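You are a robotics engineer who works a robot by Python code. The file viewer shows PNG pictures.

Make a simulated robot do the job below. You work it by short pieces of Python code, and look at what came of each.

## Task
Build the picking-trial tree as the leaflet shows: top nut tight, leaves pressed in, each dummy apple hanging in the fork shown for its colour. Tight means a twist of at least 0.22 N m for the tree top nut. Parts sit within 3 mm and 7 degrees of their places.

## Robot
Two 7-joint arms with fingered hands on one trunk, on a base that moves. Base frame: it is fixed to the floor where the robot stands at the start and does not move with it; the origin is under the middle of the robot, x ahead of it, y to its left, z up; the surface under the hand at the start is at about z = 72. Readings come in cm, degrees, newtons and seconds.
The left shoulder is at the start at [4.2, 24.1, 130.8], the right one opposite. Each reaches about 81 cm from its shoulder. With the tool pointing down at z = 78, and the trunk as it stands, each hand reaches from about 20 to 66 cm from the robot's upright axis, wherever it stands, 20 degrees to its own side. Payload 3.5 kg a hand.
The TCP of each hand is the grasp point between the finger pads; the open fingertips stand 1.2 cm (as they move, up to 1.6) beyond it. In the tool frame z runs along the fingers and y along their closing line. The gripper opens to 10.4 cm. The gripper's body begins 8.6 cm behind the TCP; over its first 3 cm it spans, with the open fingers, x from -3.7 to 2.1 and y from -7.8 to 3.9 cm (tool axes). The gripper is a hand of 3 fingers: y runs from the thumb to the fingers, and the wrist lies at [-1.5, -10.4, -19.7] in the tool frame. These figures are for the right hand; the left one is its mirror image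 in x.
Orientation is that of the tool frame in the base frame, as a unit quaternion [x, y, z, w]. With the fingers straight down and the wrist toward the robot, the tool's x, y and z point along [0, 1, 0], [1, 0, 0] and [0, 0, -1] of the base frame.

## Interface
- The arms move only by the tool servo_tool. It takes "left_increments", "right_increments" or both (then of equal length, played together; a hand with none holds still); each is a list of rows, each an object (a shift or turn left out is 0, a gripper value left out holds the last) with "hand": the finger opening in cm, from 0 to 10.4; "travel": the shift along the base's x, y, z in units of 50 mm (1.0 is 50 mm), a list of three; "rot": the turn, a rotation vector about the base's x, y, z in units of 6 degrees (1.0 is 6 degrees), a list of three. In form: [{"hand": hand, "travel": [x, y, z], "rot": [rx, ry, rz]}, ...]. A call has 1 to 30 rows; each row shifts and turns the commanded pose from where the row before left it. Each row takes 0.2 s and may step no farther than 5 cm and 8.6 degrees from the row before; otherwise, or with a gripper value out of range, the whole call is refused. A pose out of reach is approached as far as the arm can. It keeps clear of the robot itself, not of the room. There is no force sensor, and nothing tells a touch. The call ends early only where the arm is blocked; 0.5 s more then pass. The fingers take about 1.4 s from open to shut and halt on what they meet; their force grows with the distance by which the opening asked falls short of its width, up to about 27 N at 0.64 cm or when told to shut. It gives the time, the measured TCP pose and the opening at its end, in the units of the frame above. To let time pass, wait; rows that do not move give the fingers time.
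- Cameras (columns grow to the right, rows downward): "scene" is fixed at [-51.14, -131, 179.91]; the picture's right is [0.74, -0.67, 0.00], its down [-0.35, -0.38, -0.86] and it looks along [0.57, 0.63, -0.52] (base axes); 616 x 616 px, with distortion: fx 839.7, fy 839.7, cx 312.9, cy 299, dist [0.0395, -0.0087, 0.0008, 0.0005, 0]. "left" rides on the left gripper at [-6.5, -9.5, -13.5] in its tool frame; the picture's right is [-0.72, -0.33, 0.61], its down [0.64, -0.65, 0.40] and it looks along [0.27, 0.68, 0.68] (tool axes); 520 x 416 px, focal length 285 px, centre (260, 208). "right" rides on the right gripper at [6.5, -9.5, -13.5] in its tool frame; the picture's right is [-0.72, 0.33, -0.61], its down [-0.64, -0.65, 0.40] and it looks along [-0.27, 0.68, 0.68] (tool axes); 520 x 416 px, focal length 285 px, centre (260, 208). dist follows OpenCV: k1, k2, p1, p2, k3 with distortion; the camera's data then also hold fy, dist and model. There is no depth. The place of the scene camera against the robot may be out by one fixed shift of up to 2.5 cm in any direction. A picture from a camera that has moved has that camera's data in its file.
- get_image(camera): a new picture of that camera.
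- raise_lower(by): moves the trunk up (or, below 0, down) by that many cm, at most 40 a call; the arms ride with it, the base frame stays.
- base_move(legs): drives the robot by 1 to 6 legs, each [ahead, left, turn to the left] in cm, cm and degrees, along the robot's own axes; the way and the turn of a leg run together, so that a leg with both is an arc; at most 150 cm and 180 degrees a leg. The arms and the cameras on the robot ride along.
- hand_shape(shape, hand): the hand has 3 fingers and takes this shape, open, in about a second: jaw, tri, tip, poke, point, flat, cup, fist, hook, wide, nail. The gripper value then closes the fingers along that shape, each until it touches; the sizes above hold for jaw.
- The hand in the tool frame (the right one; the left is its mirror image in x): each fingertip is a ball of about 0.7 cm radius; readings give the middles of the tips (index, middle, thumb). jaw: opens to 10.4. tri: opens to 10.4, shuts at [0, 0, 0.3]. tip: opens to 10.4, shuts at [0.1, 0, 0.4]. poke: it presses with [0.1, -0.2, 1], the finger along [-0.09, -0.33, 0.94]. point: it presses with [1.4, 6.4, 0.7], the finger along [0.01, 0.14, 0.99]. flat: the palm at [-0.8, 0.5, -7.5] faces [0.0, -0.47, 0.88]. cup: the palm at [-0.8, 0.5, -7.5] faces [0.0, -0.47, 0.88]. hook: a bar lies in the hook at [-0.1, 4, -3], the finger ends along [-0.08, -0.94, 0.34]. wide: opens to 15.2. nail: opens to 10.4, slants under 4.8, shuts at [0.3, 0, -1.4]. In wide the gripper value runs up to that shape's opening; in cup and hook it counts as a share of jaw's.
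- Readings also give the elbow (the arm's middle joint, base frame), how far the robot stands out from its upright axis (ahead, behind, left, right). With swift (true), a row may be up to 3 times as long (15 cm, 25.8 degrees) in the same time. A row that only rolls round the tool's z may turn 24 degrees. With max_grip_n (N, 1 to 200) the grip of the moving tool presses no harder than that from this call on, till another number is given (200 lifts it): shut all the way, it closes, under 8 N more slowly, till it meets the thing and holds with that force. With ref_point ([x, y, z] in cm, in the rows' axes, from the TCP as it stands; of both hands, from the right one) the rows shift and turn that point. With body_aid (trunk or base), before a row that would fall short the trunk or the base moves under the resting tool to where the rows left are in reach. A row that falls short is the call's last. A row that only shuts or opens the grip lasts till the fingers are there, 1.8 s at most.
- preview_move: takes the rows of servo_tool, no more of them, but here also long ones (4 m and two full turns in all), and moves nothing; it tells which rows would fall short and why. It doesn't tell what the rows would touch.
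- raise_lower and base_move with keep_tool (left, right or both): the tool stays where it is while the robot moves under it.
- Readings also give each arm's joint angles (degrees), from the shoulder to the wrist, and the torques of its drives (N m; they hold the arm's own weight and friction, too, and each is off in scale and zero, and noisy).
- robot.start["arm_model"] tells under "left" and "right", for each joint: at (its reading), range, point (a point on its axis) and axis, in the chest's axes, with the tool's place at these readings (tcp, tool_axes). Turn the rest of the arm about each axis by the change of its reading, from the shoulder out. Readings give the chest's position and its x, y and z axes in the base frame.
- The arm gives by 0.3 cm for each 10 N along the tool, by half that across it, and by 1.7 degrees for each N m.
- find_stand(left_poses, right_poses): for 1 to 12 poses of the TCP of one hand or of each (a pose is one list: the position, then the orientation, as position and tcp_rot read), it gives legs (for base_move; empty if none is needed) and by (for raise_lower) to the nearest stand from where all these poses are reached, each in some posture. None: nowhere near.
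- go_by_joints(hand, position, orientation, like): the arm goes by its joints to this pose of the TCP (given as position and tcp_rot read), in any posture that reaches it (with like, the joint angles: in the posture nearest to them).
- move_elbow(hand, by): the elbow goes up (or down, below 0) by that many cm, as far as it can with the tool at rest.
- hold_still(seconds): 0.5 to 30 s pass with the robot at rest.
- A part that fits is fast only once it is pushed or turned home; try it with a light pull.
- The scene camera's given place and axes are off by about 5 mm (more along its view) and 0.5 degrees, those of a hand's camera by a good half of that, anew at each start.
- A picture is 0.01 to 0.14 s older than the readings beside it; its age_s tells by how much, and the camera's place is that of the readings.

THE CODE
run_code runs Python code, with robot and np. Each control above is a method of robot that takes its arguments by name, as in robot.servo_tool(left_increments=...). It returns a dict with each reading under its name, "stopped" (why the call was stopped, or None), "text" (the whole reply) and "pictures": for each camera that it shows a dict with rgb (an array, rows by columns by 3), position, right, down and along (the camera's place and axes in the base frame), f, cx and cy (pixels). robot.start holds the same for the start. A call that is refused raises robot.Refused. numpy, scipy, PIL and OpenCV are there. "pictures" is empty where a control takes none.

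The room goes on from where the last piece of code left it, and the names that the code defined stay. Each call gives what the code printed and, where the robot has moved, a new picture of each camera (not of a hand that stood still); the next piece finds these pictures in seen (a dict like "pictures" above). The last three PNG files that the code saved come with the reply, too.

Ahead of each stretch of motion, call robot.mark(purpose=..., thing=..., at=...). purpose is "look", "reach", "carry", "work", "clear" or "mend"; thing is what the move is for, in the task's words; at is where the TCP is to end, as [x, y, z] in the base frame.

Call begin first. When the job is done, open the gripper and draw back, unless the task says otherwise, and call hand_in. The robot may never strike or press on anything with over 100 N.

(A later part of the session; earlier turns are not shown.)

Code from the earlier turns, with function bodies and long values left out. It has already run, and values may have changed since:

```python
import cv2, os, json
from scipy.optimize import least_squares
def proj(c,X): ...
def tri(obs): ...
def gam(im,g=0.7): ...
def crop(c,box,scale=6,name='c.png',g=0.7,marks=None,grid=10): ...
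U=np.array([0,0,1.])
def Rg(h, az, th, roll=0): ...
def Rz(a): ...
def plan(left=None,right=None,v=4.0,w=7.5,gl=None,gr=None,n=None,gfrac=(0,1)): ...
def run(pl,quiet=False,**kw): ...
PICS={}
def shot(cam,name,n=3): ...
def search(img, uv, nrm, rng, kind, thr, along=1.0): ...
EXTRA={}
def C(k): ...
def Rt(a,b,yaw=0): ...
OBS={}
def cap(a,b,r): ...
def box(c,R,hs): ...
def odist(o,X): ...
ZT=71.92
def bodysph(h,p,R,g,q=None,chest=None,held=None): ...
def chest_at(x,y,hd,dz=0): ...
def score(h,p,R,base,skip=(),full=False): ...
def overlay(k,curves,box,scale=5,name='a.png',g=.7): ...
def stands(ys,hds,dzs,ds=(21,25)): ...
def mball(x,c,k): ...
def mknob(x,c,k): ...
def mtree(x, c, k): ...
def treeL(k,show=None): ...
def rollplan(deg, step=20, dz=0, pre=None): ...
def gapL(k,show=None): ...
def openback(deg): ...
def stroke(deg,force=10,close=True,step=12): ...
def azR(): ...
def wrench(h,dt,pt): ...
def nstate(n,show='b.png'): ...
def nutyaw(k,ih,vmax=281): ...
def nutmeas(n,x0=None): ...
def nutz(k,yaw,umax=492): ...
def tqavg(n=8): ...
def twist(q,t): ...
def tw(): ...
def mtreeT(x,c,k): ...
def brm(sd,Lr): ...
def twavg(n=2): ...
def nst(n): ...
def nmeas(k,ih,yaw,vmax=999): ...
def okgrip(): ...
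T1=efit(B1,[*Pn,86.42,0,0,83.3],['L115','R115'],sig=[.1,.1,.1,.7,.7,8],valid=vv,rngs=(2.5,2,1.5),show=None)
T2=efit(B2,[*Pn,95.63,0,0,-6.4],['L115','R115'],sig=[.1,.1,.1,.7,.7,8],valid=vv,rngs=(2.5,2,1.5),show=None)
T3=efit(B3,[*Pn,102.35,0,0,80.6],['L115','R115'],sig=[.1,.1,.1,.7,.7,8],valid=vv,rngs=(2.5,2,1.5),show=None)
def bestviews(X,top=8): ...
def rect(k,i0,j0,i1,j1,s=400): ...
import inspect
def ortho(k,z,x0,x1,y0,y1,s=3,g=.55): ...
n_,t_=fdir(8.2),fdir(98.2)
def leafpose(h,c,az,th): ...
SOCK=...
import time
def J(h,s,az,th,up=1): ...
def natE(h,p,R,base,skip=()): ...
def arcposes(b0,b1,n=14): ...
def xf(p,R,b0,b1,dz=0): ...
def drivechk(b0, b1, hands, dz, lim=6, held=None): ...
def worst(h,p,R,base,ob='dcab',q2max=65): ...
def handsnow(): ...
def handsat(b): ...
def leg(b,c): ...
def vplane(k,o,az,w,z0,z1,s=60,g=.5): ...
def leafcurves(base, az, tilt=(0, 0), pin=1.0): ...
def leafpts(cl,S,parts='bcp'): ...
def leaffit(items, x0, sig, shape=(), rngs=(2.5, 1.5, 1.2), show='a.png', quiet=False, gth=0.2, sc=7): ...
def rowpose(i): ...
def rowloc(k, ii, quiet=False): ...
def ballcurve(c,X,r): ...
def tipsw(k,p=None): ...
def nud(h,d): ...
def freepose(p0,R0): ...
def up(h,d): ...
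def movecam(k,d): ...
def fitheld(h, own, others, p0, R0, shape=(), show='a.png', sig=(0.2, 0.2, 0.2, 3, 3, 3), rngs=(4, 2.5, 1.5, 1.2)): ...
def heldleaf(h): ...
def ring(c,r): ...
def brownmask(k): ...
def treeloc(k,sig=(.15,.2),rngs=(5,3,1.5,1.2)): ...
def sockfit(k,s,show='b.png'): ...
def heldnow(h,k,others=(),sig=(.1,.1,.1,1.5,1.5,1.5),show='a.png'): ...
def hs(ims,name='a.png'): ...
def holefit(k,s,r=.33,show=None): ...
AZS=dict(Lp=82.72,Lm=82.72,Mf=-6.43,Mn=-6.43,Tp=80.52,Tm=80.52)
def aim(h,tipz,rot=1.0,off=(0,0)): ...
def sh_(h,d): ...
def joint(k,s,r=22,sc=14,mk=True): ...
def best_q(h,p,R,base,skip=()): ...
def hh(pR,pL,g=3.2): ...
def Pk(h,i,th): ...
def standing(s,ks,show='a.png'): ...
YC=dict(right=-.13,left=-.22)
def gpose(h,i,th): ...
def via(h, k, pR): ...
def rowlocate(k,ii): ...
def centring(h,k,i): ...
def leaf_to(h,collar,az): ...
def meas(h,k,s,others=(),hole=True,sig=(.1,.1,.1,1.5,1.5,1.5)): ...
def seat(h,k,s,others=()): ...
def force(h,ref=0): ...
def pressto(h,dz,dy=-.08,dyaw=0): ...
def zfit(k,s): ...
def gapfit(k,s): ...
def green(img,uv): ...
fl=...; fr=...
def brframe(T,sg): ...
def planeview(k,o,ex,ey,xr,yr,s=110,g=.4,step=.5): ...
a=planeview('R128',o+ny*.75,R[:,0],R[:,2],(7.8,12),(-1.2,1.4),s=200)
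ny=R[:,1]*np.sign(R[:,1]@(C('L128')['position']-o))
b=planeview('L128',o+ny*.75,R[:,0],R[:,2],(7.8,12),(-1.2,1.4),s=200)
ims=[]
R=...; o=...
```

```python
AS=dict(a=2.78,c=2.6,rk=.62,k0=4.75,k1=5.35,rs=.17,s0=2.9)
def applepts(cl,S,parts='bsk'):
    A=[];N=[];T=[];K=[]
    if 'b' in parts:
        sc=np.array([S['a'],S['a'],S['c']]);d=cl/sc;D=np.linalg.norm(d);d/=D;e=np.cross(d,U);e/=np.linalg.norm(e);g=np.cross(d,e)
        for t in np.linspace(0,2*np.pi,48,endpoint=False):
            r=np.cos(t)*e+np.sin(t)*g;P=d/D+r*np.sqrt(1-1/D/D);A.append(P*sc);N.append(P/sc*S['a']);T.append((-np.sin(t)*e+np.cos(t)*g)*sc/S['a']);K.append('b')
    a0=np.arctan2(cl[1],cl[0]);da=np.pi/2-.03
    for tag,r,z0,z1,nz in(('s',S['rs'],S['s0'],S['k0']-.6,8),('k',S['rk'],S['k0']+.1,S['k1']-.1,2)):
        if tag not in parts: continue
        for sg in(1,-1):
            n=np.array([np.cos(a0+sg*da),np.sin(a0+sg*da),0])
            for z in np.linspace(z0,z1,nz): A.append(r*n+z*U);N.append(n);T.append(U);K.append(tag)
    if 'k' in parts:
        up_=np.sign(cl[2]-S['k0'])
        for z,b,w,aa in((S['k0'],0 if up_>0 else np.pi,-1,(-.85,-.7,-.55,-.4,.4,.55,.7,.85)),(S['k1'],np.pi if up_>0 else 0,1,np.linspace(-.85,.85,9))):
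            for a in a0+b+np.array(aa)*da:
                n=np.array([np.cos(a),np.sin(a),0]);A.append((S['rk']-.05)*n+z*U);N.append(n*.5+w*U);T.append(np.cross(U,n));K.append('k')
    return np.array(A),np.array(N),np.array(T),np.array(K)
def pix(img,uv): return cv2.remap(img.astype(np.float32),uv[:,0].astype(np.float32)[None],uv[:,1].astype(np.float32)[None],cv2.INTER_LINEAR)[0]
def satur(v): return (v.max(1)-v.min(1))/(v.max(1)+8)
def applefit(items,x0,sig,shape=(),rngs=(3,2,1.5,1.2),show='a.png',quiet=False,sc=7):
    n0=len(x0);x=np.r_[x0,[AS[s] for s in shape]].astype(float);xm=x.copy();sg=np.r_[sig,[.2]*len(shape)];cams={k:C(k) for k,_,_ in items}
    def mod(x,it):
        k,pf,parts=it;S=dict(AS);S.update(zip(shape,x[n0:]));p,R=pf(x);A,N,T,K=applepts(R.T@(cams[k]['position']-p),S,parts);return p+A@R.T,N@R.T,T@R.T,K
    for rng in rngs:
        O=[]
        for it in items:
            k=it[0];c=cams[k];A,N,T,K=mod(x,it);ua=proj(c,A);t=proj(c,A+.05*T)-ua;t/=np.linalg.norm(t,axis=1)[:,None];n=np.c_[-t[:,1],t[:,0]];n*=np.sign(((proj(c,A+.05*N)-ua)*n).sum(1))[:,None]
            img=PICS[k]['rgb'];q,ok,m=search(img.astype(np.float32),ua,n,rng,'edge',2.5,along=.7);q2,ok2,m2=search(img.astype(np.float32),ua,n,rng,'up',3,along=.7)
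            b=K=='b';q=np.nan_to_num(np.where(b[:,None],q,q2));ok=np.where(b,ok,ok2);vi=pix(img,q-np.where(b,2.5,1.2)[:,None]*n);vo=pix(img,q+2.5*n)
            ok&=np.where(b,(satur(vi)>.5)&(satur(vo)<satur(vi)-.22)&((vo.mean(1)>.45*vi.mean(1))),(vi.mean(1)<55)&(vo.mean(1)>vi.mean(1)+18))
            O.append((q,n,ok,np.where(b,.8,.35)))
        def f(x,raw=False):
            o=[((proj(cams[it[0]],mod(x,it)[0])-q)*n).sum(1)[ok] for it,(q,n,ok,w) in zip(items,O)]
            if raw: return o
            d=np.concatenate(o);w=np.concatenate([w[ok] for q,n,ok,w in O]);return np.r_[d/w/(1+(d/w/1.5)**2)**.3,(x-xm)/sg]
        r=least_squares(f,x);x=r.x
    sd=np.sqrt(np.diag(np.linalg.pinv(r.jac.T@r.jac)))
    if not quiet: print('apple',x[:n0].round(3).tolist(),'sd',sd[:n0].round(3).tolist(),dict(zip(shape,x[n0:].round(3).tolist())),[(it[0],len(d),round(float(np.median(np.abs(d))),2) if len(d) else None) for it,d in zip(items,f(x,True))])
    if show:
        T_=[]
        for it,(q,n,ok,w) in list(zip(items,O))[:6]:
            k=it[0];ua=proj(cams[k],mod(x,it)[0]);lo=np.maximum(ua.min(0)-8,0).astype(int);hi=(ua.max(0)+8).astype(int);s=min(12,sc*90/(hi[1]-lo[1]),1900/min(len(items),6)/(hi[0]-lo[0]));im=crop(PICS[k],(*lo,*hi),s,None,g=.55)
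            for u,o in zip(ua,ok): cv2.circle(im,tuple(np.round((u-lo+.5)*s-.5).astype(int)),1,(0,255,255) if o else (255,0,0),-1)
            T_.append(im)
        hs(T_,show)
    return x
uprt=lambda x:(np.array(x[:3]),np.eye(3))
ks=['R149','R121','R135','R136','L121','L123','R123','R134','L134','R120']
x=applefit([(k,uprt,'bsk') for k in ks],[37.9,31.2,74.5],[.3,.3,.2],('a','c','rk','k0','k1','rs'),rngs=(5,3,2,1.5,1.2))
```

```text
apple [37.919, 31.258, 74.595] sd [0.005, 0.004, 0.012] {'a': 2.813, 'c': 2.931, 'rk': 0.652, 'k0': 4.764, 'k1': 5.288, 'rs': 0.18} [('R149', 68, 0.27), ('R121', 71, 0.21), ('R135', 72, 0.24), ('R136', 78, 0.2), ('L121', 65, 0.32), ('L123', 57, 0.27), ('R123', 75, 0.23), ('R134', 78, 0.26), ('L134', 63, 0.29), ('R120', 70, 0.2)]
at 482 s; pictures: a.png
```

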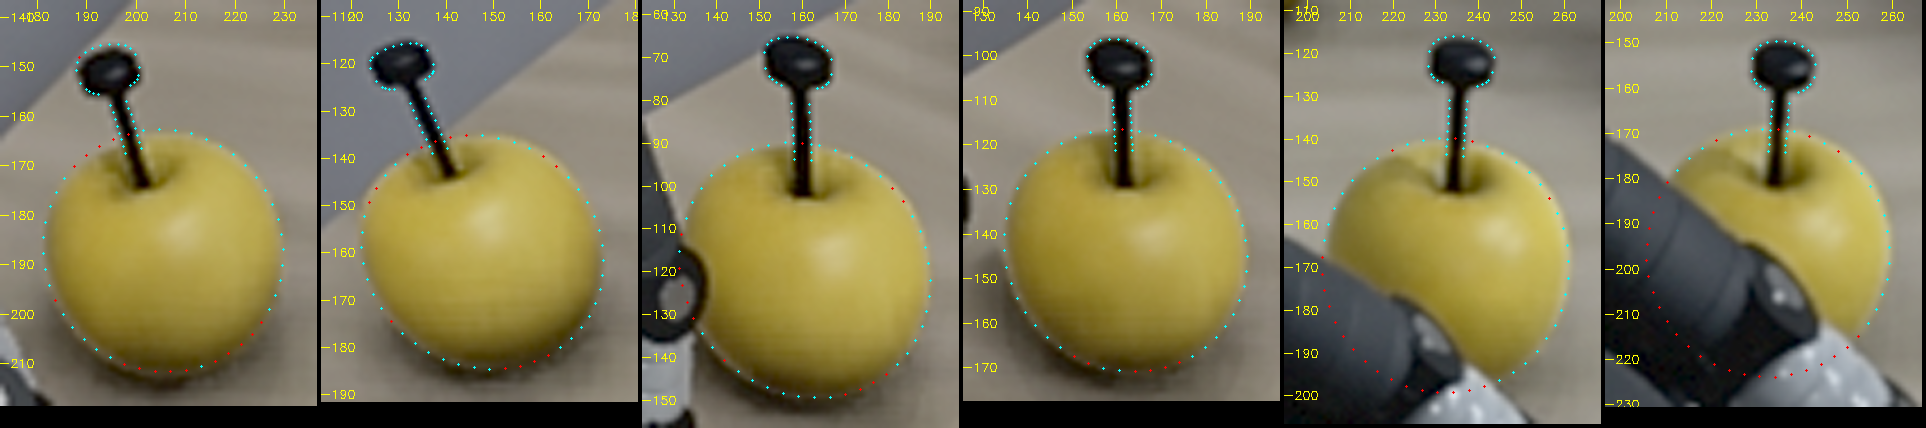

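```python
AS.update(a=2.8,c=2.88,rk=.645,k0=4.76,k1=5.29,rs=.175)
AP={}
for nm,x0,ks in(('yel2',(37.92,31.26),['R149','R121','R135','L121']),('yel1',(58.2,36),['R149','R121','R135','L121','L149','L135','R148']),('red1',(36.4,-21.48),['R124','L124','R133','R138','L147','L137']),('green1',(68.1,-35.1),['L133','R133','L124','S147','L150','R139']),('red2',(76.5,-18.35),['R124','R133','R150','S147','L115']),('green2',(74.2,-7.3),['R150','R62','R68','R69','S147'])):
    ks=[k for k in ks if k in PICS]
    x=applefit([(k,uprt,'bsk') for k in ks],[*x0,74.6],[.5,.5,.03],rngs=(4,3,2,1.5),show={'green2':'a.png','red2':'b.png','green1':'c.png'}.get(nm));AP[nm]=x
    OBS[nm]=cap(x,x,2.85);OBS[nm+'_s']=cap(x+U*2,x+U*4.8,.65)
FORK={}
for nm,T,sg,r in(('LL',T1,1,15.03),('LR',T1,-1,15.03),('MF',T2,1,12.55),('MN',T2,-1,12.55),('TL',T3,1,10.0),('TR',T3,-1,10.0)):
    o,R=brframe(T,sg);FORK[nm]=(o+R[:,0]*r,np.degrees(np.arctan2(-R[1,0],-R[0,0]))%360);print(nm,FORK[nm])
```

```text
apple [37.911, 31.249, 74.592] sd [0.007, 0.006, 0.007] {} [('R149', 76, 0.42), ('R121', 77, 0.29), ('R135', 75, 0.34), ('L121', 65, 0.25)]
apple [58.08, 35.968, 74.564] sd [0.017, 0.008, 0.007] {} [('R149', 74, 0.2), ('R121', 79, 0.28), ('R135', 77, 0.26), ('L121', 75, 0.33), ('L149', 76, 0.38), ('L135', 78, 0.26), ('R148', 77, 0.24)]
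apple [36.512, -21.424, 74.51] sd [0.007, 0.007, 0.01] {} [('R124', 79, 0.19), ('L124', 60, 0.63), ('R133', 77, 0.28), ('R138', 77, 0.28), ('L147', 65, 0.49), ('L137', 66, 0.42)]
apple [68.165, -35.157, 74.534] sd [0.015, 0.008, 0.012] {} [('L133', 74, 0.33), ('R133', 54, 0.21), ('L124', 53, 0.43), ('S147', 43, 0.23), ('L150', 16, 0.62), ('R139', 41, 0.25)]
apple [76.205, -18.54, 74.536] sd [0.037, 0.023, 0.019] {} [('R124', 77, 0.27), ('R133', 82, 0.35), ('R150', 85, 0.3), ('S147', 22, 0.32), ('L115', 80, 0.43)]
apple [74.96, -6.945, 74.489] sd [0.009, 0.032, 0.012] {} [('R150', 50, 0.77), ('R62', 73, 0.23), ('R68', 66, 0.29), ('R69', 63, 0.34), ('S147', 16, 0.65)]
LL (array([ 48.03, -34.33,  85.38]), np.float64(262.7247659483862))
LR (array([ 44.22, -64.15,  85.33]), np.float64(82.72476594838626))
MF (array([ 58.61, -50.63,  94.47]), np.float64(173.57408857452933))
MN (array([ 33.66, -47.82,  94.6 ]), np.float64(353.5740885745293))
TL (array([ 47.83, -39.38, 101.26]), np.float64(260.5193649584663))
TR (array([ 44.53, -59.11, 101.24]), np.float64(80.51936495846631))
at 482 s; pictures: c.png, b.png, a.png
```

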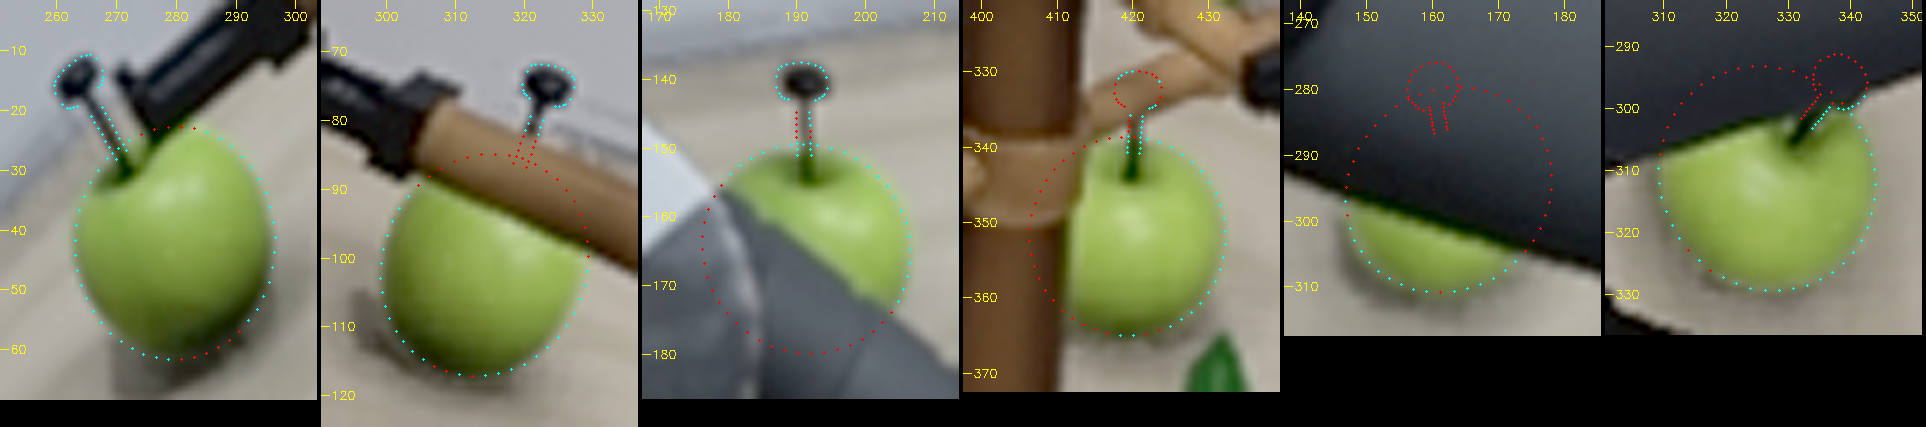

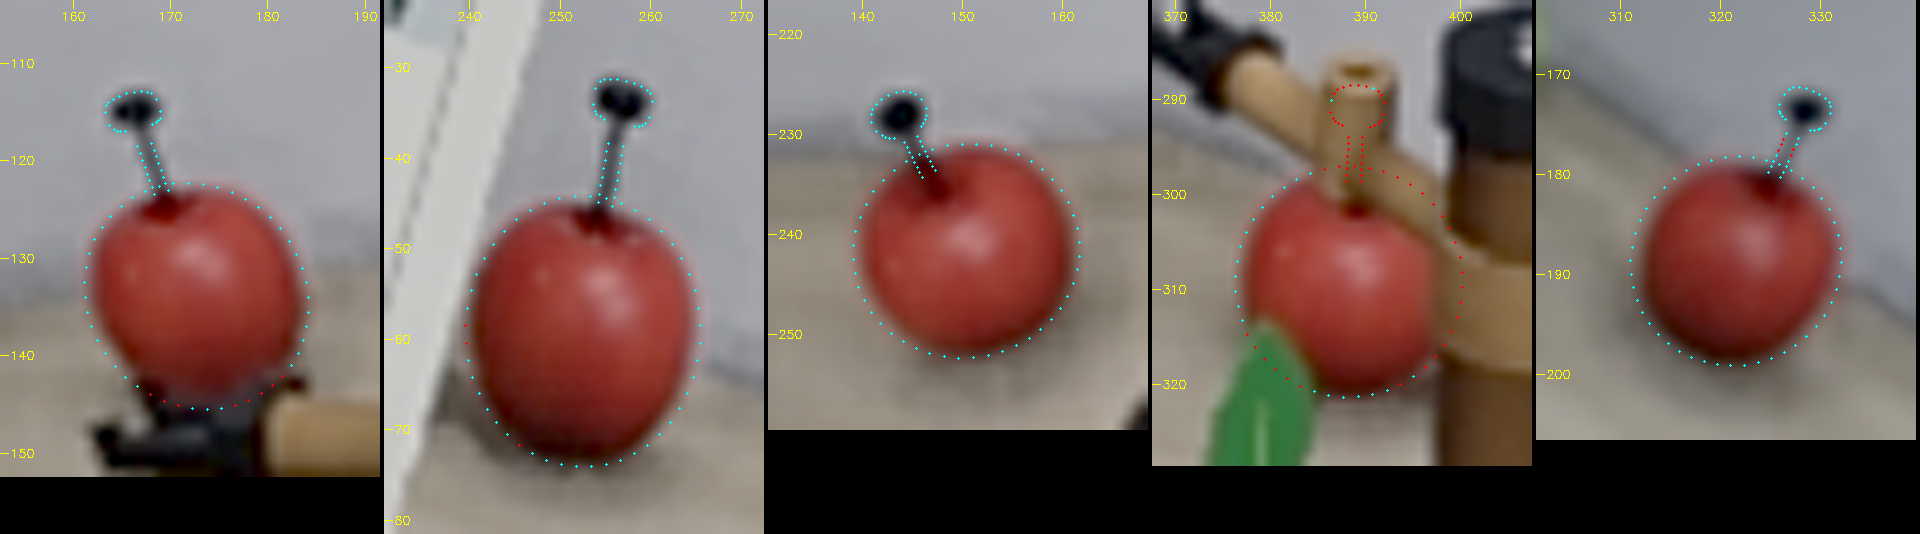

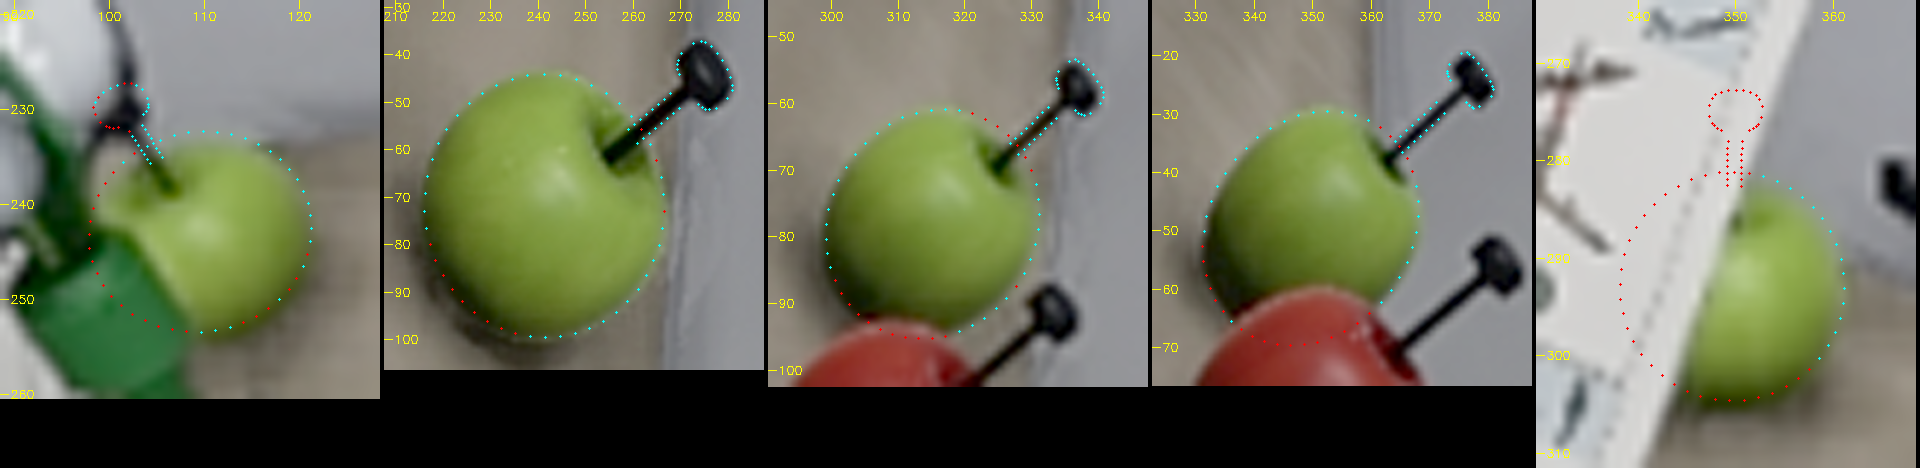

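```python
for s in('Tp','Tm'): OBS['lf'+s]=box(SOCK[s]+3.1*U,Rz(AZS[s]),(1.2,.3,3.1))
def apose(h,c,az,th,roll=0):
    R=Rg(h,az,th,roll);s=1 if h=='right' else -1
    return np.array(c,float)-R@np.array([-0.2*s,YC[h],0.15]),R
def hmin(h,p,R,g,skip=()):
    X,r,nm=bodysph(h,np.array(p,float),R,g);d={k:float((odist(o,X)-r).min()) for k,o in OBS.items() if k not in skip};k=min(d,key=d.get);return round(d[k],1),k
for nm in('green1','red2','green2'):
    for h,azs in(('right',range(60,181,15)),('left',range(180,316,15))):
        print(nm,h)
        for th in(25,35,48): print('  ',th,[(az,*hmin(h,*apose(h,AP[nm],az,th),7.5,(nm,nm+'_s','table'))) for az in azs])
```

```text
green1 right
   25 [(60, 2.7, 'lfLp'), (75, 3.4, 't2'), (90, 0.8, 't2'), (105, -0.8, 't2'), (120, 0.4, 't2'), (135, 3.5, 't2'), (150, 6.3, 't2'), (165, 6.8, 't2'), (180, 4.8, 'wall')]
   35 [(60, 0.9, 'lfLp'), (75, 1.7, 't2'), (90, -0.1, 't2'), (105, -0.4, 't2'), (120, 2.3, 't2'), (135, 6.0, 't2'), (150, 6.7, 't2'), (165, 5.4, 'wall'), (180, 2.0, 'wall')]
   48 [(60, -0.7, 't1'), (75, 1.9, 'trunk'), (90, 2.2, 't2'), (105, 3.1, 't2'), (120, 5.5, 't2'), (135, 6.5, 't2'), (150, 6.9, 'wall'), (165, 2.5, 'wall'), (180, -1.2, 'wall')]
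green1 left
   25 [(180, 1.9, 'wall'), (195, 4.6, 'wall'), (210, 4.9, 'leaflet'), (225, 2.6, 'strut'), (240, 0.7, 'strut'), (255, -0.5, 'leaflet'), (270, -3.1, 'leaflet'), (285, -1.8, 'leaflet'), (300, 1.6, 'leaflet'), (315, 3.6, 't1')]
   35 [(180, -0.9, 'wall'), (195, 1.7, 'wall'), (210, 5.1, 'wall'), (225, 3.2, 'strut'), (240, -0.7, 'strut'), (255, -2.0, 'strut'), (270, -1.9, 'leaflet'), (285, -4.6, 'leaflet'), (300, -0.8, 'leaflet'), (315, 0.7, 't1')]
   48 [(180, -4.1, 'wall'), (195, -1.5, 'wall'), (210, 1.6, 'red2_s'), (225, 2.3, 'red2_s'), (240, 0.5, 'strut'), (255, -4.3, 'strut'), (270, -4.3, 'strut'), (285, -3.5, 'leaflet'), (300, -3.5, 'leaflet'), (315, -2.0, 't1')]
red2 right
   25 [(60, 0.1, 'strut'), (75, 1.3, 'wall'), (90, 0.9, 'wall'), (105, 0.5, 'wall'), (120, 0.1, 'wall'), (135, 0.0, 'wall'), (150, -0.3, 'wall'), (165, -2.2, 'wall'), (180, -5.5, 'wall')]
   35 [(60, 0.7, 'leaflet'), (75, 1.4, 'wall'), (90, 0.9, 'wall'), (105, 0.5, 'wall'), (120, -0.1, 'wall'), (135, -0.5, 'wall'), (150, -1.4, 'wall'), (165, -4.9, 'wall'), (180, -8.3, 'wall')]
   48 [(60, 0.6, 'strut'), (75, 1.6, 'wall'), (90, 1.0, 'wall'), (105, 0.4, 'wall'), (120, -0.3, 'wall'), (135, -1.4, 'wall'), (150, -3.4, 'wall'), (165, -7.8, 'wall'), (180, -9.0, 'wall')]
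red2 left
   25 [(180, -8.4, 'wall'), (195, -5.8, 'wall'), (210, -2.6, 'wall'), (225, -0.4, 'wall'), (240, -0.0, 'wall'), (255, -0.0, 'wall'), (270, 0.4, 'wall'), (285, -0.0, 'strut'), (300, -0.7, 'strut'), (315, -1.3, 'strut')]
   35 [(180, -9.2, 'wall'), (195, -8.6, 'wall'), (210, -5.3, 'wall'), (225, -1.6, 'wall'), (240, -0.6, 'wall'), (255, -0.2, 'wall'), (270, 0.3, 'wall'), (285, -1.9, 'strut'), (300, -2.5, 'strut'), (315, -3.5, 'strut')]
   48 [(180, -8.6, 'wall'), (195, -8.7, 'wall'), (210, -8.2, 'wall'), (225, -3.9, 'wall'), (240, -1.7, 'wall'), (255, -0.6, 'green2_s'), (270, -0.2, 'green2_s'), (285, -3.4, 'strut'), (300, -5.7, 'strut'), (315, -5.7, 'strut')]
green2 right
   25 [(60, -1.5, 'strut'), (75, -0.6, 'strut'), (90, 0.1, 'strut'), (105, 0.1, 'wall'), (120, -0.3, 'wall'), (135, -0.4, 'wall'), (150, -0.7, 'wall'), (165, -2.7, 'wall'), (180, -5.9, 'wall')]
   35 [(60, -3.5, 'strut'), (75, -2.6, 'strut'), (90, -1.4, 'strut'), (105, 0.0, 'wall'), (120, -0.6, 'wall'), (135, -0.9, 'wall'), (150, -1.9, 'wall'), (165, -5.3, 'wall'), (180, -8.8, 'wall')]
   48 [(60, -5.8, 'strut'), (75, -4.2, 'strut'), (90, -0.1, 'strut'), (105, -0.4, 'red2_s'), (120, -0.8, 'wall'), (135, -1.9, 'wall'), (150, -3.8, 'wall'), (165, -8.2, 'wall'), (180, -8.6, 'wall')]
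green2 left
   25 [(180, -8.8, 'wall'), (195, -6.2, 'wall'), (210, -3.0, 'wall'), (225, -0.8, 'wall'), (240, -0.4, 'wall'), (255, -0.4, 'wall'), (270, -0.0, 'wall'), (285, -0.2, 'strut'), (300, -0.9, 'strut'), (315, -1.5, 'strut')]
   35 [(180, -9.0, 'wall'), (195, -9.1, 'wall'), (210, -5.7, 'wall'), (225, -2.0, 'wall'), (240, -1.1, 'wall'), (255, -0.7, 'wall'), (270, -0.1, 'wall'), (285, -2.1, 'strut'), (300, -2.6, 'strut'), (315, -3.8, 'strut')]
   48 [(180, -8.1, 'wall'), (195, -8.4, 'wall'), (210, -8.6, 'wall'), (225, -4.3, 'wall'), (240, -2.1, 'wall'), (255, -0.9, 'wall'), (270, -0.2, 'wall'), (285, -3.7, 'strut'), (300, -5.8, 'strut'), (315, -5.8, 'strut')]
at 482 s; pictures: none, as the robot has not moved
```

```python
def wline(n,z,t0=-60,t1=10): return np.array([n*n_+t*t_+z*U for t in np.linspace(t0,t1,8)])
def boxedges(o):
    c,R,h=o[1:];V=lambda *s:c+R@(h*np.array(s));return [np.array([V(a,b,-1),V(a,b,1)]) for a in(-1,1) for b in(-1,1)]+[np.array([V(-1,-1,z),V(1,-1,z),V(1,1,z),V(-1,1,z),V(-1,-1,z)]) for z in(-1,1)]
def vis(k,cv):
    c=C(k);o=[]
    for q in cv:
        q=np.vstack([np.linspace(a,b,8) for a,b in zip(q[:-1],q[1:])]);q=q[(q-c['position'])@c['along']>4]
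        if len(q)>1:o.append(q)
    return o
ims=[overlay(k,vis(k,[wline(79.9,ZT)]+boxedges(OBS['strut'])),(0,0,520,416),1.8,None,g=.6) for k in('R60','R62','R68','R70')]
hs(ims[:2],'a.png');hs(ims[2:],'b.png')
for k in('R60','R61','R62','R63','R68','R69','R70'): print(k,PICS[k]['tcp'][0],PICS[k]['q'],PICS[k]['chest'][0])
```

```text
R60 [ 78.73 -28.27  79.43] [61.7, 52.6, -40.4, 69.0, 43.2, -61.0, 16.4] [ 21.83 -78.14 110.15]
R61 [ 79.75 -26.    73.31] [63.3, 44.0, -41.2, 50.0, 44.4, -49.6, 5.5] [ 21.83 -78.13 110.15]
R62 [ 77.44 -30.06  79.38] [58.2, 57.4, -41.2, 77.6, 45.4, -61.1, 19.5] [ 21.83 -78.12 110.11]
R63 [ 77.38 -30.14 114.4 ] [56.4, 35.9, -27.1, 46.4, 32.8, -59.1, -0.7] [ 20.84 -85.68 145.12]
R68 [ 74.83 -51.09  80.67] [0.7, 54.2, -14.5, 75.6, 67.5, -31.3, -17.0] [ 21.06 -83.98 131.09]
R69 [ 74.34 -50.42  73.24] [10.7, 42.4, -18.1, 53.5, 78.7, -27.4, -41.3] [ 21.06 -83.95 131.08]
R70 [ 74.5  -50.37  92.13] [7.9, 42.2, -12.4, 58.5, 69.2, -33.1, -34.1] [ 20.83 -85.65 147.16]
at 482 s; pictures: a.png, b.png
```

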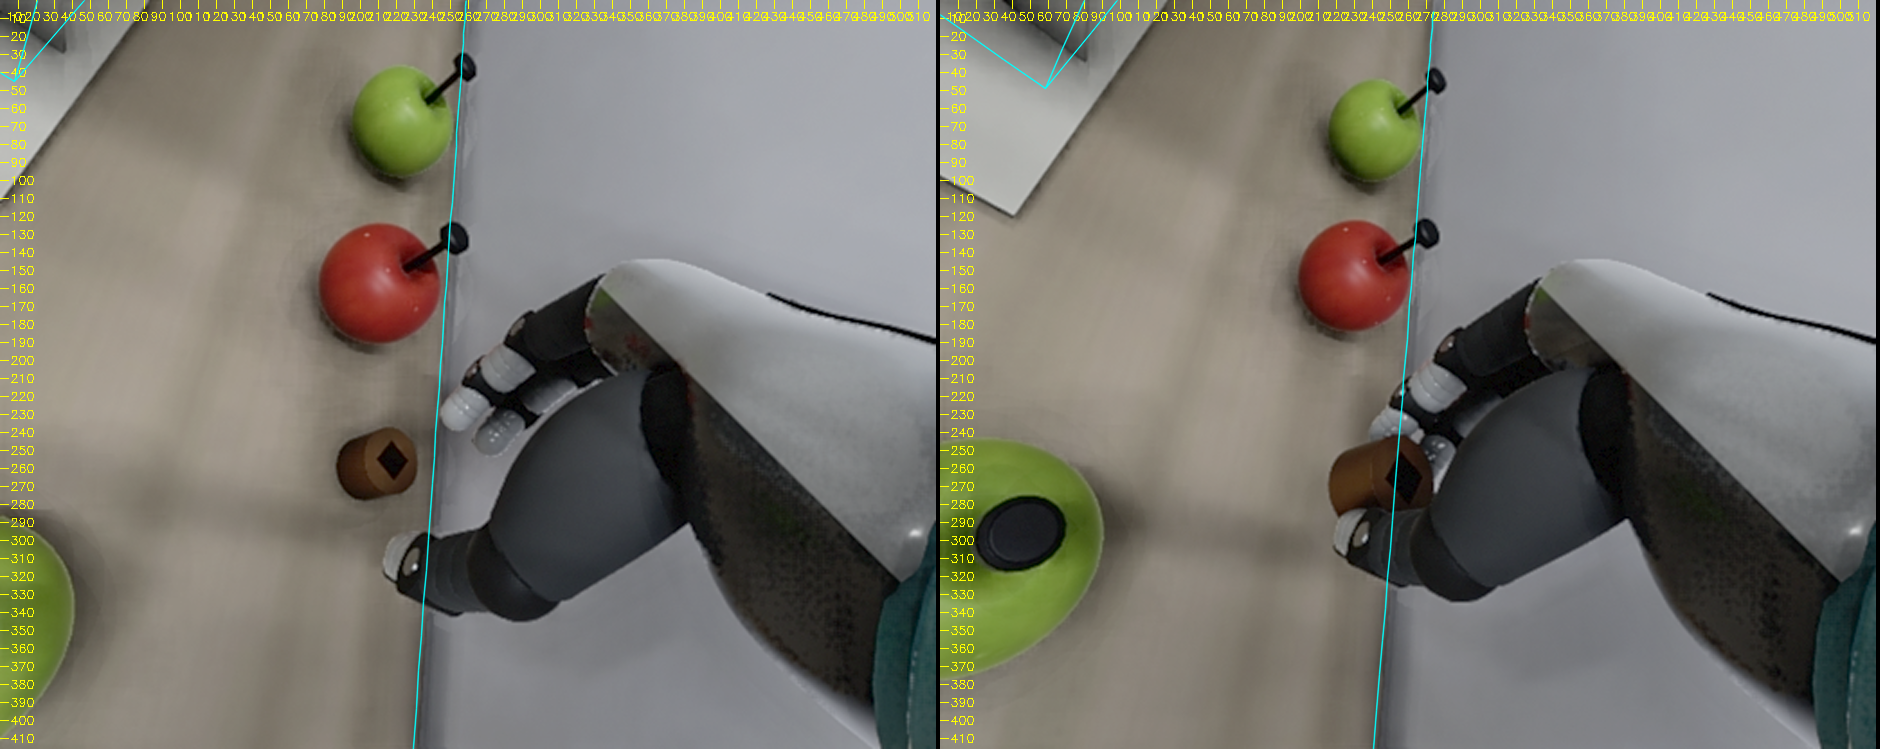

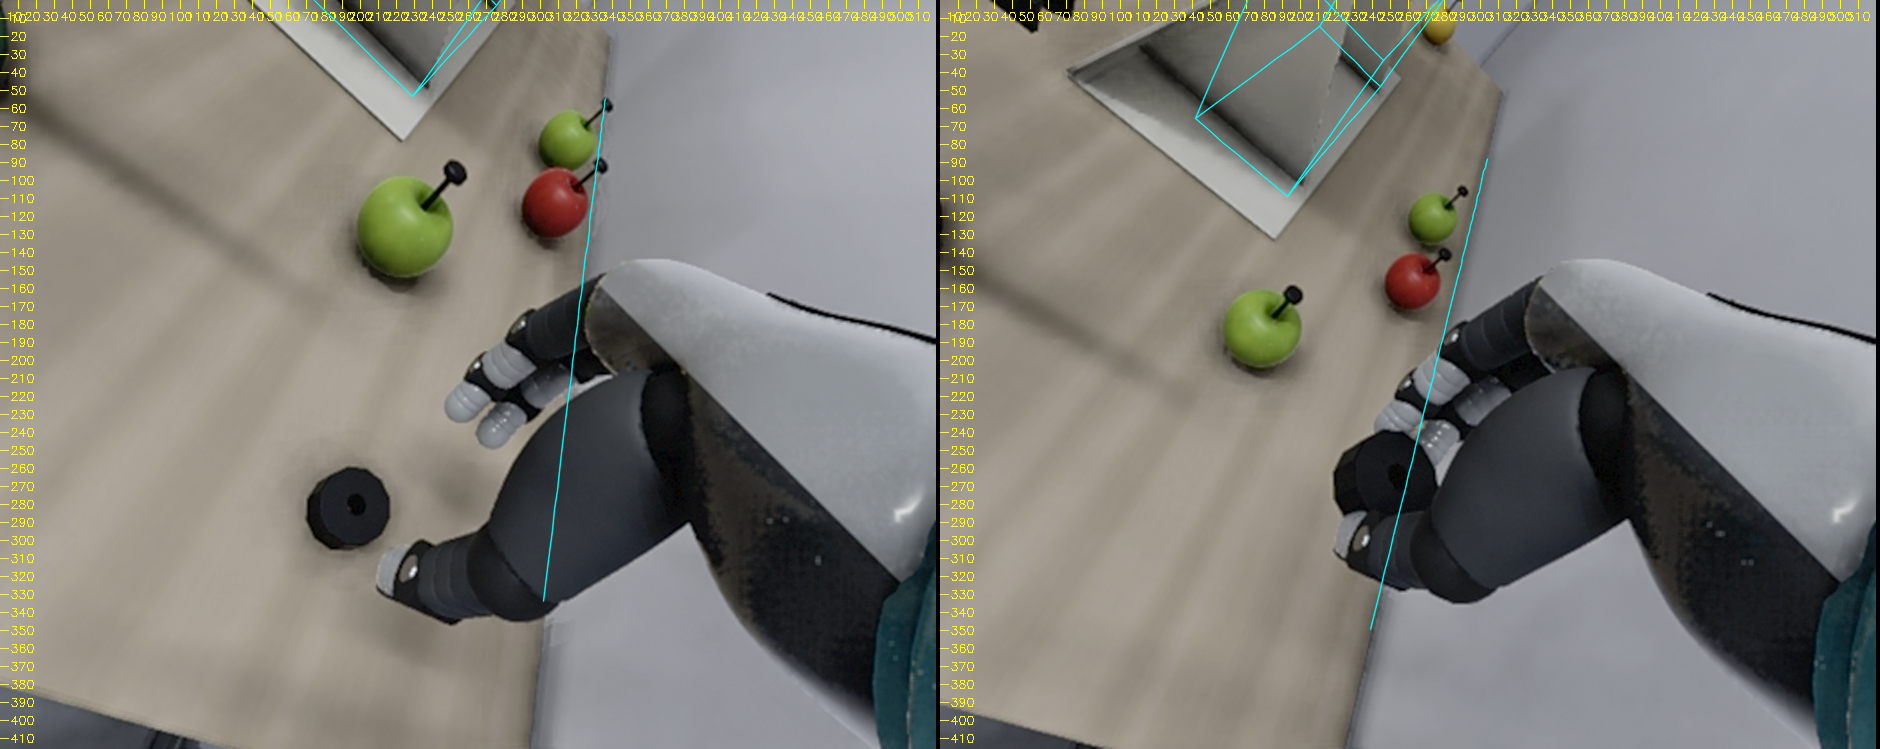

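```python
hs([crop(PICS['R150'],(440,30,520,130),7,None,g=.8),crop(PICS['L150'],(345,30,425,130),7,None,g=.8),crop(PICS['L125'],(350,0,430,50),7,None,g=.8)],'a.png')
X=np.array([92,-88,102.]);print([r for r in bestviews(X,60)][:40])
```

```text
[(np.float64(8.1), 'R41', [508.0, 121.0]), (np.float64(5.6), 'R154', [486.0, 91.0]), (np.float64(5.6), 'R153', [485.0, 92.0]), (np.float64(5.6), 'R152', [485.0, 94.0]), (np.float64(5.5), 'R151', [483.0, 100.0]), (np.float64(5.3), 'R53', [505.0, 198.0]), (np.float64(5.3), 'R5', [510.0, 133.0]), (np.float64(5.1), 'R91', [494.0, 305.0]), (np.float64(5.1), 'R86', [492.0, 304.0]), (np.float64(5.1), 'R84', [491.0, 302.0]), (np.float64(5.0), 'R150', [455.0, 106.0]), (np.float64(4.8), 'R80', [475.0, 250.0]), (np.float64(4.8), 'R29', [433.0, 90.0]), (np.float64(4.8), 'R28', [429.0, 94.0]), (np.float64(4.8), 'L125', [369.0, 19.0]), (np.float64(4.7), 'R82', [461.0, 240.0]), (np.float64(4.7), 'R27', [422.0, 102.0]), (np.float64(4.7), 'L132', [369.0, 20.0]), (np.float64(4.7), 'L131', [368.0, 21.0]), (np.float64(4.7), 'L130', [369.0, 20.0]), (np.float64(4.7), 'L129', [367.0, 24.0]), (np.float64(4.7), 'L128', [368.0, 22.0]), (np.float64(4.7), 'L127', [367.0, 24.0]), (np.float64(4.6), 'L126', [367.0, 28.0]), (np.float64(4.4), 'L154', [368.0, 83.0]), (np.float64(4.3), 'L153', [367.0, 87.0]), (np.float64(4.3), 'L152', [369.0, 88.0]), (np.float64(4.3), 'L151', [368.0, 91.0]), (np.float64(4.2), 'L138', [29.0, 226.0]), (np.float64(4.1), 'L150', [366.0, 100.0]), (np.float64(4.1), 'L146', [98.0, 68.0]), (np.float64(4.0), 'R26', [230.0, 8.0]), (np.float64(4.0), 'R20', [231.0, 9.0]), (np.float64(4.0), 'R0', [508.0, 227.0]), (np.float64(3.6), 'L34', [178.0, 51.0]), (np.float64(2.7), 'L137', [50.0, 156.0])]
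at 482 s; pictures: a.png
```

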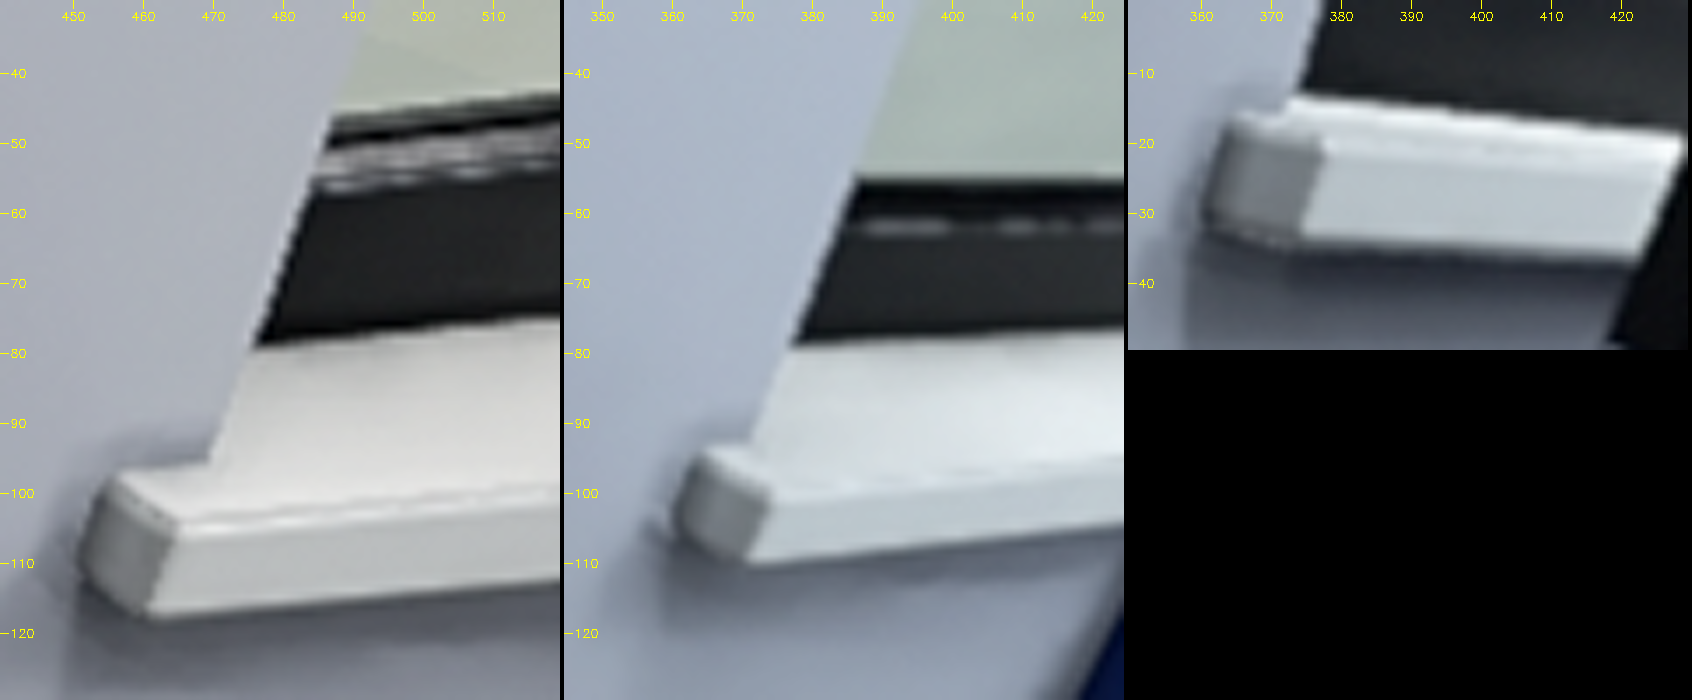

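```python
X,e=tri([(C('R150'),(469.3,95.7)),(C('L150'),(371,93.2)),(C('L125'),(371.8,16))]);print(X,e,X@n_,X@t_)
hs([crop(PICS[k],(u[0]-30,u[1]-30,u[0]+30,u[1]+30),7,None,g=.8,marks=[u]) for k in('R26','R80','L146','L34') for u in [proj(C(k),X)]],'a.png')
for nm in AP: print(nm,AP[nm]@n_,AP[nm]@t_)
```

```text
[ 95.1  -91.55 102.54] [array([0.3, 0.9]), array([-0.1, -0.1]), array([-0.2, -0.8])] 81.07221975108313 -104.17423516384957
yel2 41.9805205591769 25.522630833715365
yel1 62.61637789828236 27.31635426516615
red1 33.08316334398586 -26.412228926096684
green1 62.45388184377717 -44.52014038244114
red2 72.7815863831148 -29.219571689916204
green2 73.20286258935387 -17.56508304545914
at 482 s; pictures: a.png
```

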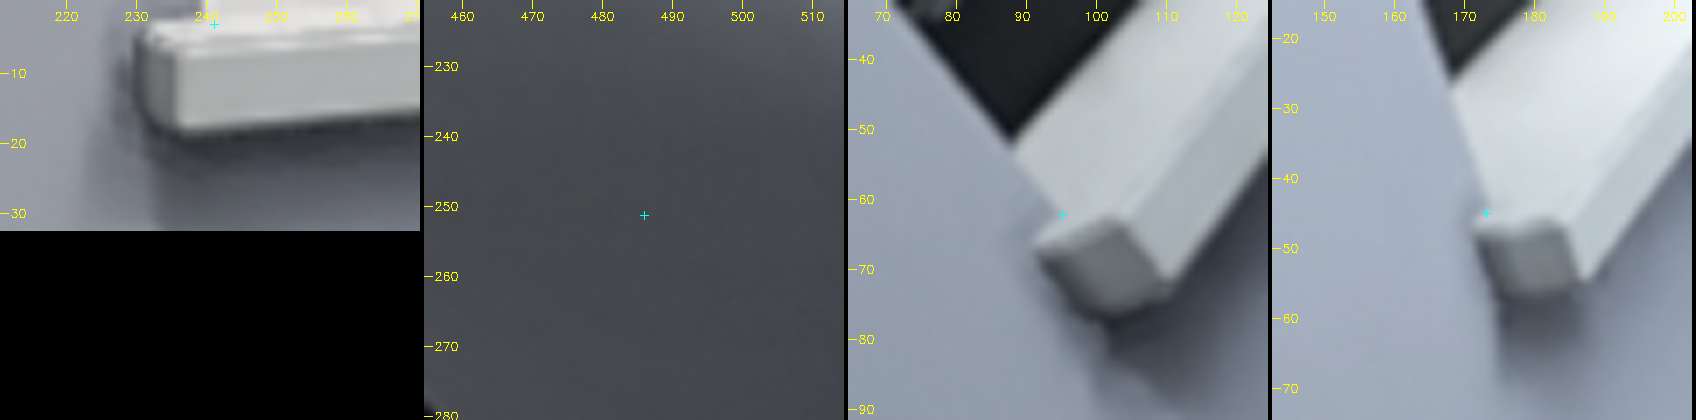

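```python
OBS['wall']=box((80.7+5)*n_+120*U,Rz(8.2),(5,200,120))
def baseok(b):
    d=odist(OBS['table'],np.array([[b[0],b[1],70.4]]))[0];return d>=22.3 and np.hypot(b[0]-38,b[1]+61.3)>=28 and odist(OBS['dcab'],np.array([[b[0],b[1],20]]))[0]>=29
def search_st(h,poses,sts,skip,top=8,label=None):
    res=[]
    for b in sts:
        ch=chest_at(*b);best=(-99,)
        for lab,p,R,hc in poses:
            W=p+R@np.array([-1.5*(1 if h=='right' else -1),-10.4,-19.7]);S=ch[0]+ch[1]@np.array([1.9,-24.1 if h=='right' else 24.1,0])
            if np.linalg.norm(W-S)>62: continue
            s,q,E=score(h,p,R,b,skip,full=True)
            if min(s,hc*12)>best[0]: best=(round(min(s,hc*12),1),lab,q.astype(int).tolist(),E.astype(int).tolist())
        res.append((best[0],np.round(b,1).tolist(),*best[1:]))
    res.sort(key=lambda r:-r[0])
    for r in res[:top]: print('  ',*r)
    return res
def gposes(h,nm,azs,ths=(25,35,48),rolls=(0,)):
    o=[]
    for az in azs:
        for th in ths:
            for ro in rolls:
                p,R=apose(h,AP[nm],az,th,ro);hc=hmin(h,p,R,7.0,(nm,nm+'_s','table'))[0]
                if hc>=1.0: o.append(((az,th,ro),p,R,hc))
    return o
t0=time.time()
front=lambda hds,ys,dzs:[b for b in stands(ys,hds,dzs,(23,))]
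for nm in('green2','red2','green1'):
    sk=(nm,nm+'_s')
    P=gposes('right',nm,(90,105,120,135,150,165),(15,28,42));print(nm,'right front',len(P));search_st('right',P,front((30,45,60,75,90),(-58,-46,-34,-22,-10),(5,-4,-12)),sk,5)
    P=gposes('left',nm,(195,210,225,240,255,270,285),(15,28,42));print(nm,'left front',len(P));search_st('left',P,front((-15,-30,-45,-60,-75),(-34,-22,-10,2,9),(5,-4,-12)),sk,5)
print(time.time()-t0)
```

```text
green2 right front 5
   16.8 [8.4, -46.0, 90.0, -12.0] (150, 15, 0) [74, 79, -127, 58, 30, 18, 101] [62, -32, 114]
   16.8 [6.7, -34.0, 75.0, -12.0] (150, 15, 0) [81, 75, -129, 64, 18, 17, 103] [62, -32, 114]
   16.8 [6.7, -34.0, 90.0, -4.0] (150, 15, 0) [40, 69, -127, 39, 71, 39, 78] [58, -23, 115]
   16.8 [6.7, -34.0, 90.0, -12.0] (150, 15, 0) [7, 91, -72, 66, 54, 28, 76] [61, -26, 116]
   16.8 [5.0, -22.0, 75.0, -12.0] (150, 15, 0) [23, 88, -75, 65, 22, 27, 90] [59, -27, 115]
green2 left front 3
   15.6 [5.0, -22.0, -60.0, -12.0] (225, 15, 0) [38, 88, -114, 55, 49, 47, 73] [56, -2, 115]
   15.6 [0.5, 9.0, -75.0, -12.0] (225, 15, 0) [55, 84, -108, 60, 30, 20, 97] [55, 13, 114]
   15.5 [3.2, -10.0, -60.0, -12.0] (225, 15, 0) [49, 87, -102, 65, 24, 27, 89] [55, 9, 115]
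   14.7 [1.5, 2.0, -60.0, -12.0] (225, 15, 0) [78, 74, -125, 61, 13, 18, 108] [55, 14, 113]
   12.9 [3.2, -10.0, -60.0, -4.0] (225, 15, 0) [48, 64, -131, 36, 56, 41, 81] [54, 3, 114]
red2 right front 10
   18.6 [8.4, -46.0, 90.0, -4.0] (150, 15, 0) [38, 70, -121, 42, 67, 36, 77] [60, -35, 116]
   18.6 [8.4, -46.0, 90.0, -12.0] (150, 15, 0) [-45, 93, -24, 67, 62, 29, 71] [63, -37, 117]
   18.6 [6.7, -34.0, 75.0, -4.0] (150, 15, 0) [48, 66, -127, 40, 54, 38, 78] [59, -34, 115]
   18.6 [6.7, -34.0, 90.0, -4.0] (150, 15, 0) [18, 71, -123, 38, -97, -53, -108] [58, -27, 114]
   18.6 [6.7, -34.0, 90.0, -12.0] (150, 15, 0) [-41, 91, -51, 63, 76, 51, 64] [61, -27, 116]
red2 left front 7
   17.2 [6.7, -34.0, -60.0, -12.0] (225, 15, 0) [27, 89, -103, 57, 49, 47, 71] [57, -14, 115]
   17.2 [5.0, -22.0, -60.0, -12.0] (225, 15, 0) [42, 88, -95, 66, 25, 26, 88] [56, -3, 115]
   17.2 [3.2, -10.0, -75.0, -12.0] (225, 15, 0) [35, 91, -99, 65, 52, 27, 77] [58, -4, 116]
   16.7 [3.2, -10.0, -60.0, -12.0] (225, 15, 0) [78, 75, -125, 63, 13, 17, 106] [57, 3, 114]
   16.0 [1.5, 2.0, -75.0, -12.0] (225, 15, 0) [74, 78, -128, 56, 30, 19, 102] [56, 2, 114]
green1 right front 13
   29.3 [6.7, -34.0, 90.0, -12.0] (165, 15, 0) [-20, 83, -103, 65, 86, 81, 40] [60, -30, 113]
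   27.5 [10.1, -58.0, 90.0, -4.0] (165, 28, 0) [27, 74, -113, 52, 60, 53, 70] [62, -50, 116]
   27.4 [8.4, -46.0, 90.0, -4.0] (165, 15, 0) [15, 80, -115, 66, 81, 56, 41] [62, -41, 119]
   27.1 [5.0, -22.0, 75.0, -12.0] (165, 15, 0) [-9, 82, -105, 50, -109, -79, -134] [58, -32, 112]
   26.3 [6.7, -34.0, 90.0, -4.0] (165, 15, 0) [-8, 67, -120, 45, -86, -77, -133] [58, -33, 113]
green1 left front 9
   17.8 [6.7, -34.0, -75.0, -12.0] (195, 28, 0) [-24, 88, -57, 60, 41, 63, 68] [61, -26, 115]
   17.4 [5.0, -22.0, -75.0, -12.0] (195, 28, 0) [55, 84, -118, 60, 27, 51, 84] [60, -18, 114]
   16.4 [6.7, -34.0, -60.0, -12.0] (195, 28, 0) [68, 81, -124, 63, 13, 51, 86] [59, -18, 114]
   15.2 [6.7, -34.0, -75.0, -4.0] (195, 15, 0) [37, 78, -130, 59, 64, 53, 47] [60, -28, 118]
   13.5 [6.7, -34.0, -60.0, -4.0] (195, 15, 0) [59, 70, -131, 59, 37, 39, 63] [59, -21, 118]
19.63110089302063
at 482 s; pictures: none, as the robot has not moved
```

```python
side=[(x,y,hd,dz) for x,y in((14,-77),(21,-85),(28,-88.5),(35,-90),(42,-89)) for hd in(70,85,100,115) for dz in(-4,-12,-20,-28)]
side=[b for b in side if baseok(b)];print(sorted(set(b[:2] for b in side)))
for nm in('green2','red2','green1'):
    sk=(nm,nm+'_s')
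    P=gposes('right',nm,(90,105,120,135,150,165),(15,28,42,55));print(nm,'right side',len(P),[p[0] for p in P]);search_st('right',P,side,sk,6)
```

```text
[(14, -77), (21, -85), (28, -88.5), (35, -90)]
green2 right side 5 [(90, 15, 0), (105, 15, 0), (105, 28, 0), (150, 15, 0), (165, 15, 0)]
   13.9 [35, -90, 115, -28] (150, 15, 0) [-51, 116, 20, 48, 132, -22, 30] [70, -44, 105]
   11.9 [35, -90, 100, -28] (150, 15, 0) [107, 39, -131, 26, 126, -33, 28] [69, -46, 100]
   7.7 [35, -90, 115, -20] (105, 28, 0) [95, 53, -137, 39, -106, 33, -51] [65, -44, 106]
   6.3 [28.0, -88.5, 100.0, -28.0] (105, 28, 0) [112, 45, -136, 44, -104, 39, -64] [65, -46, 102]
   1.2 [28.0, -88.5, 115.0, -28.0] (105, 28, 0) [101, 78, -105, 58, 55, -46, 114] [67, -46, 100]
   -3.1 [28.0, -88.5, 115.0, -20.0] (105, 28, 0) [80, 59, -106, 30, 69, -32, 109] [61, -44, 103]
red2 right side 10 [(90, 15, 0), (90, 28, 0), (90, 42, 0), (105, 15, 0), (105, 28, 0), (105, 42, 0), (120, 15, 0), (135, 15, 0), (150, 15, 0), (165, 15, 0)]
   18.8 [21, -85, 85, -28] (90, 28, 0) [109, 50, -115, 72, 49, -62, 136] [69, -55, 102]
   18.8 [21, -85, 100, -20] (90, 28, 0) [99, 64, -128, 67, -133, 49, -33] [66, -52, 108]
   18.8 [28.0, -88.5, 85.0, -28.0] (90, 28, 0) [67, 28, -29, 68, 0, -85, 104] [68, -56, 86]
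   18.8 [28.0, -88.5, 100.0, -20.0] (90, 28, 0) [99, 55, -127, 66, -130, 55, -29] [70, -52, 107]
   18.8 [28.0, -88.5, 100.0, -28.0] (90, 28, 0) [45, 51, -12, 85, 10, -88, 108] [70, -56, 86]
   18.8 [28.0, -88.5, 115.0, -12.0] (90, 28, 0) [77, 64, -127, 55, -129, 41, -19] [65, -48, 112]
green1 right side 19 [(90, 15, 0), (90, 55, 0), (105, 15, 0), (105, 42, 0), (105, 55, 0), (120, 42, 0), (120, 55, 0), (135, 15, 0), (135, 28, 0), (135, 42, 0), (135, 55, 0), (150, 15, 0), (150, 28, 0), (150, 42, 0), (150, 55, 0), (165, 15, 0), (165, 28, 0), (165, 42, 0), (165, 55, 0)]
   30.0 [14, -77, 70, -12] (120, 55, 0) [14, 32, -6, 73, 67, -18, 30] [56, -79, 93]
   30.0 [14, -77, 70, -20] (120, 55, 0) [8, 38, 1, 96, 46, -29, 57] [58, -81, 86]
   30.0 [14, -77, 70, -28] (120, 55, 0) [14, 79, -23, 114, 3, -22, 141] [69, -81, 95]
   30.0 [14, -77, 85, -12] (120, 55, 0) [-11, 38, 12, 82, 78, -12, 28] [57, -79, 95]
   30.0 [14, -77, 85, -20] (120, 55, 0) [-20, 40, 25, 102, 55, -20, 58] [58, -81, 90]
   30.0 [14, -77, 100, -12] (135, 55, 0) [-35, 49, 19, 69, -6, 26, 126] [61, -73, 103]
at 482 s; pictures: none, as the robot has not moved
```

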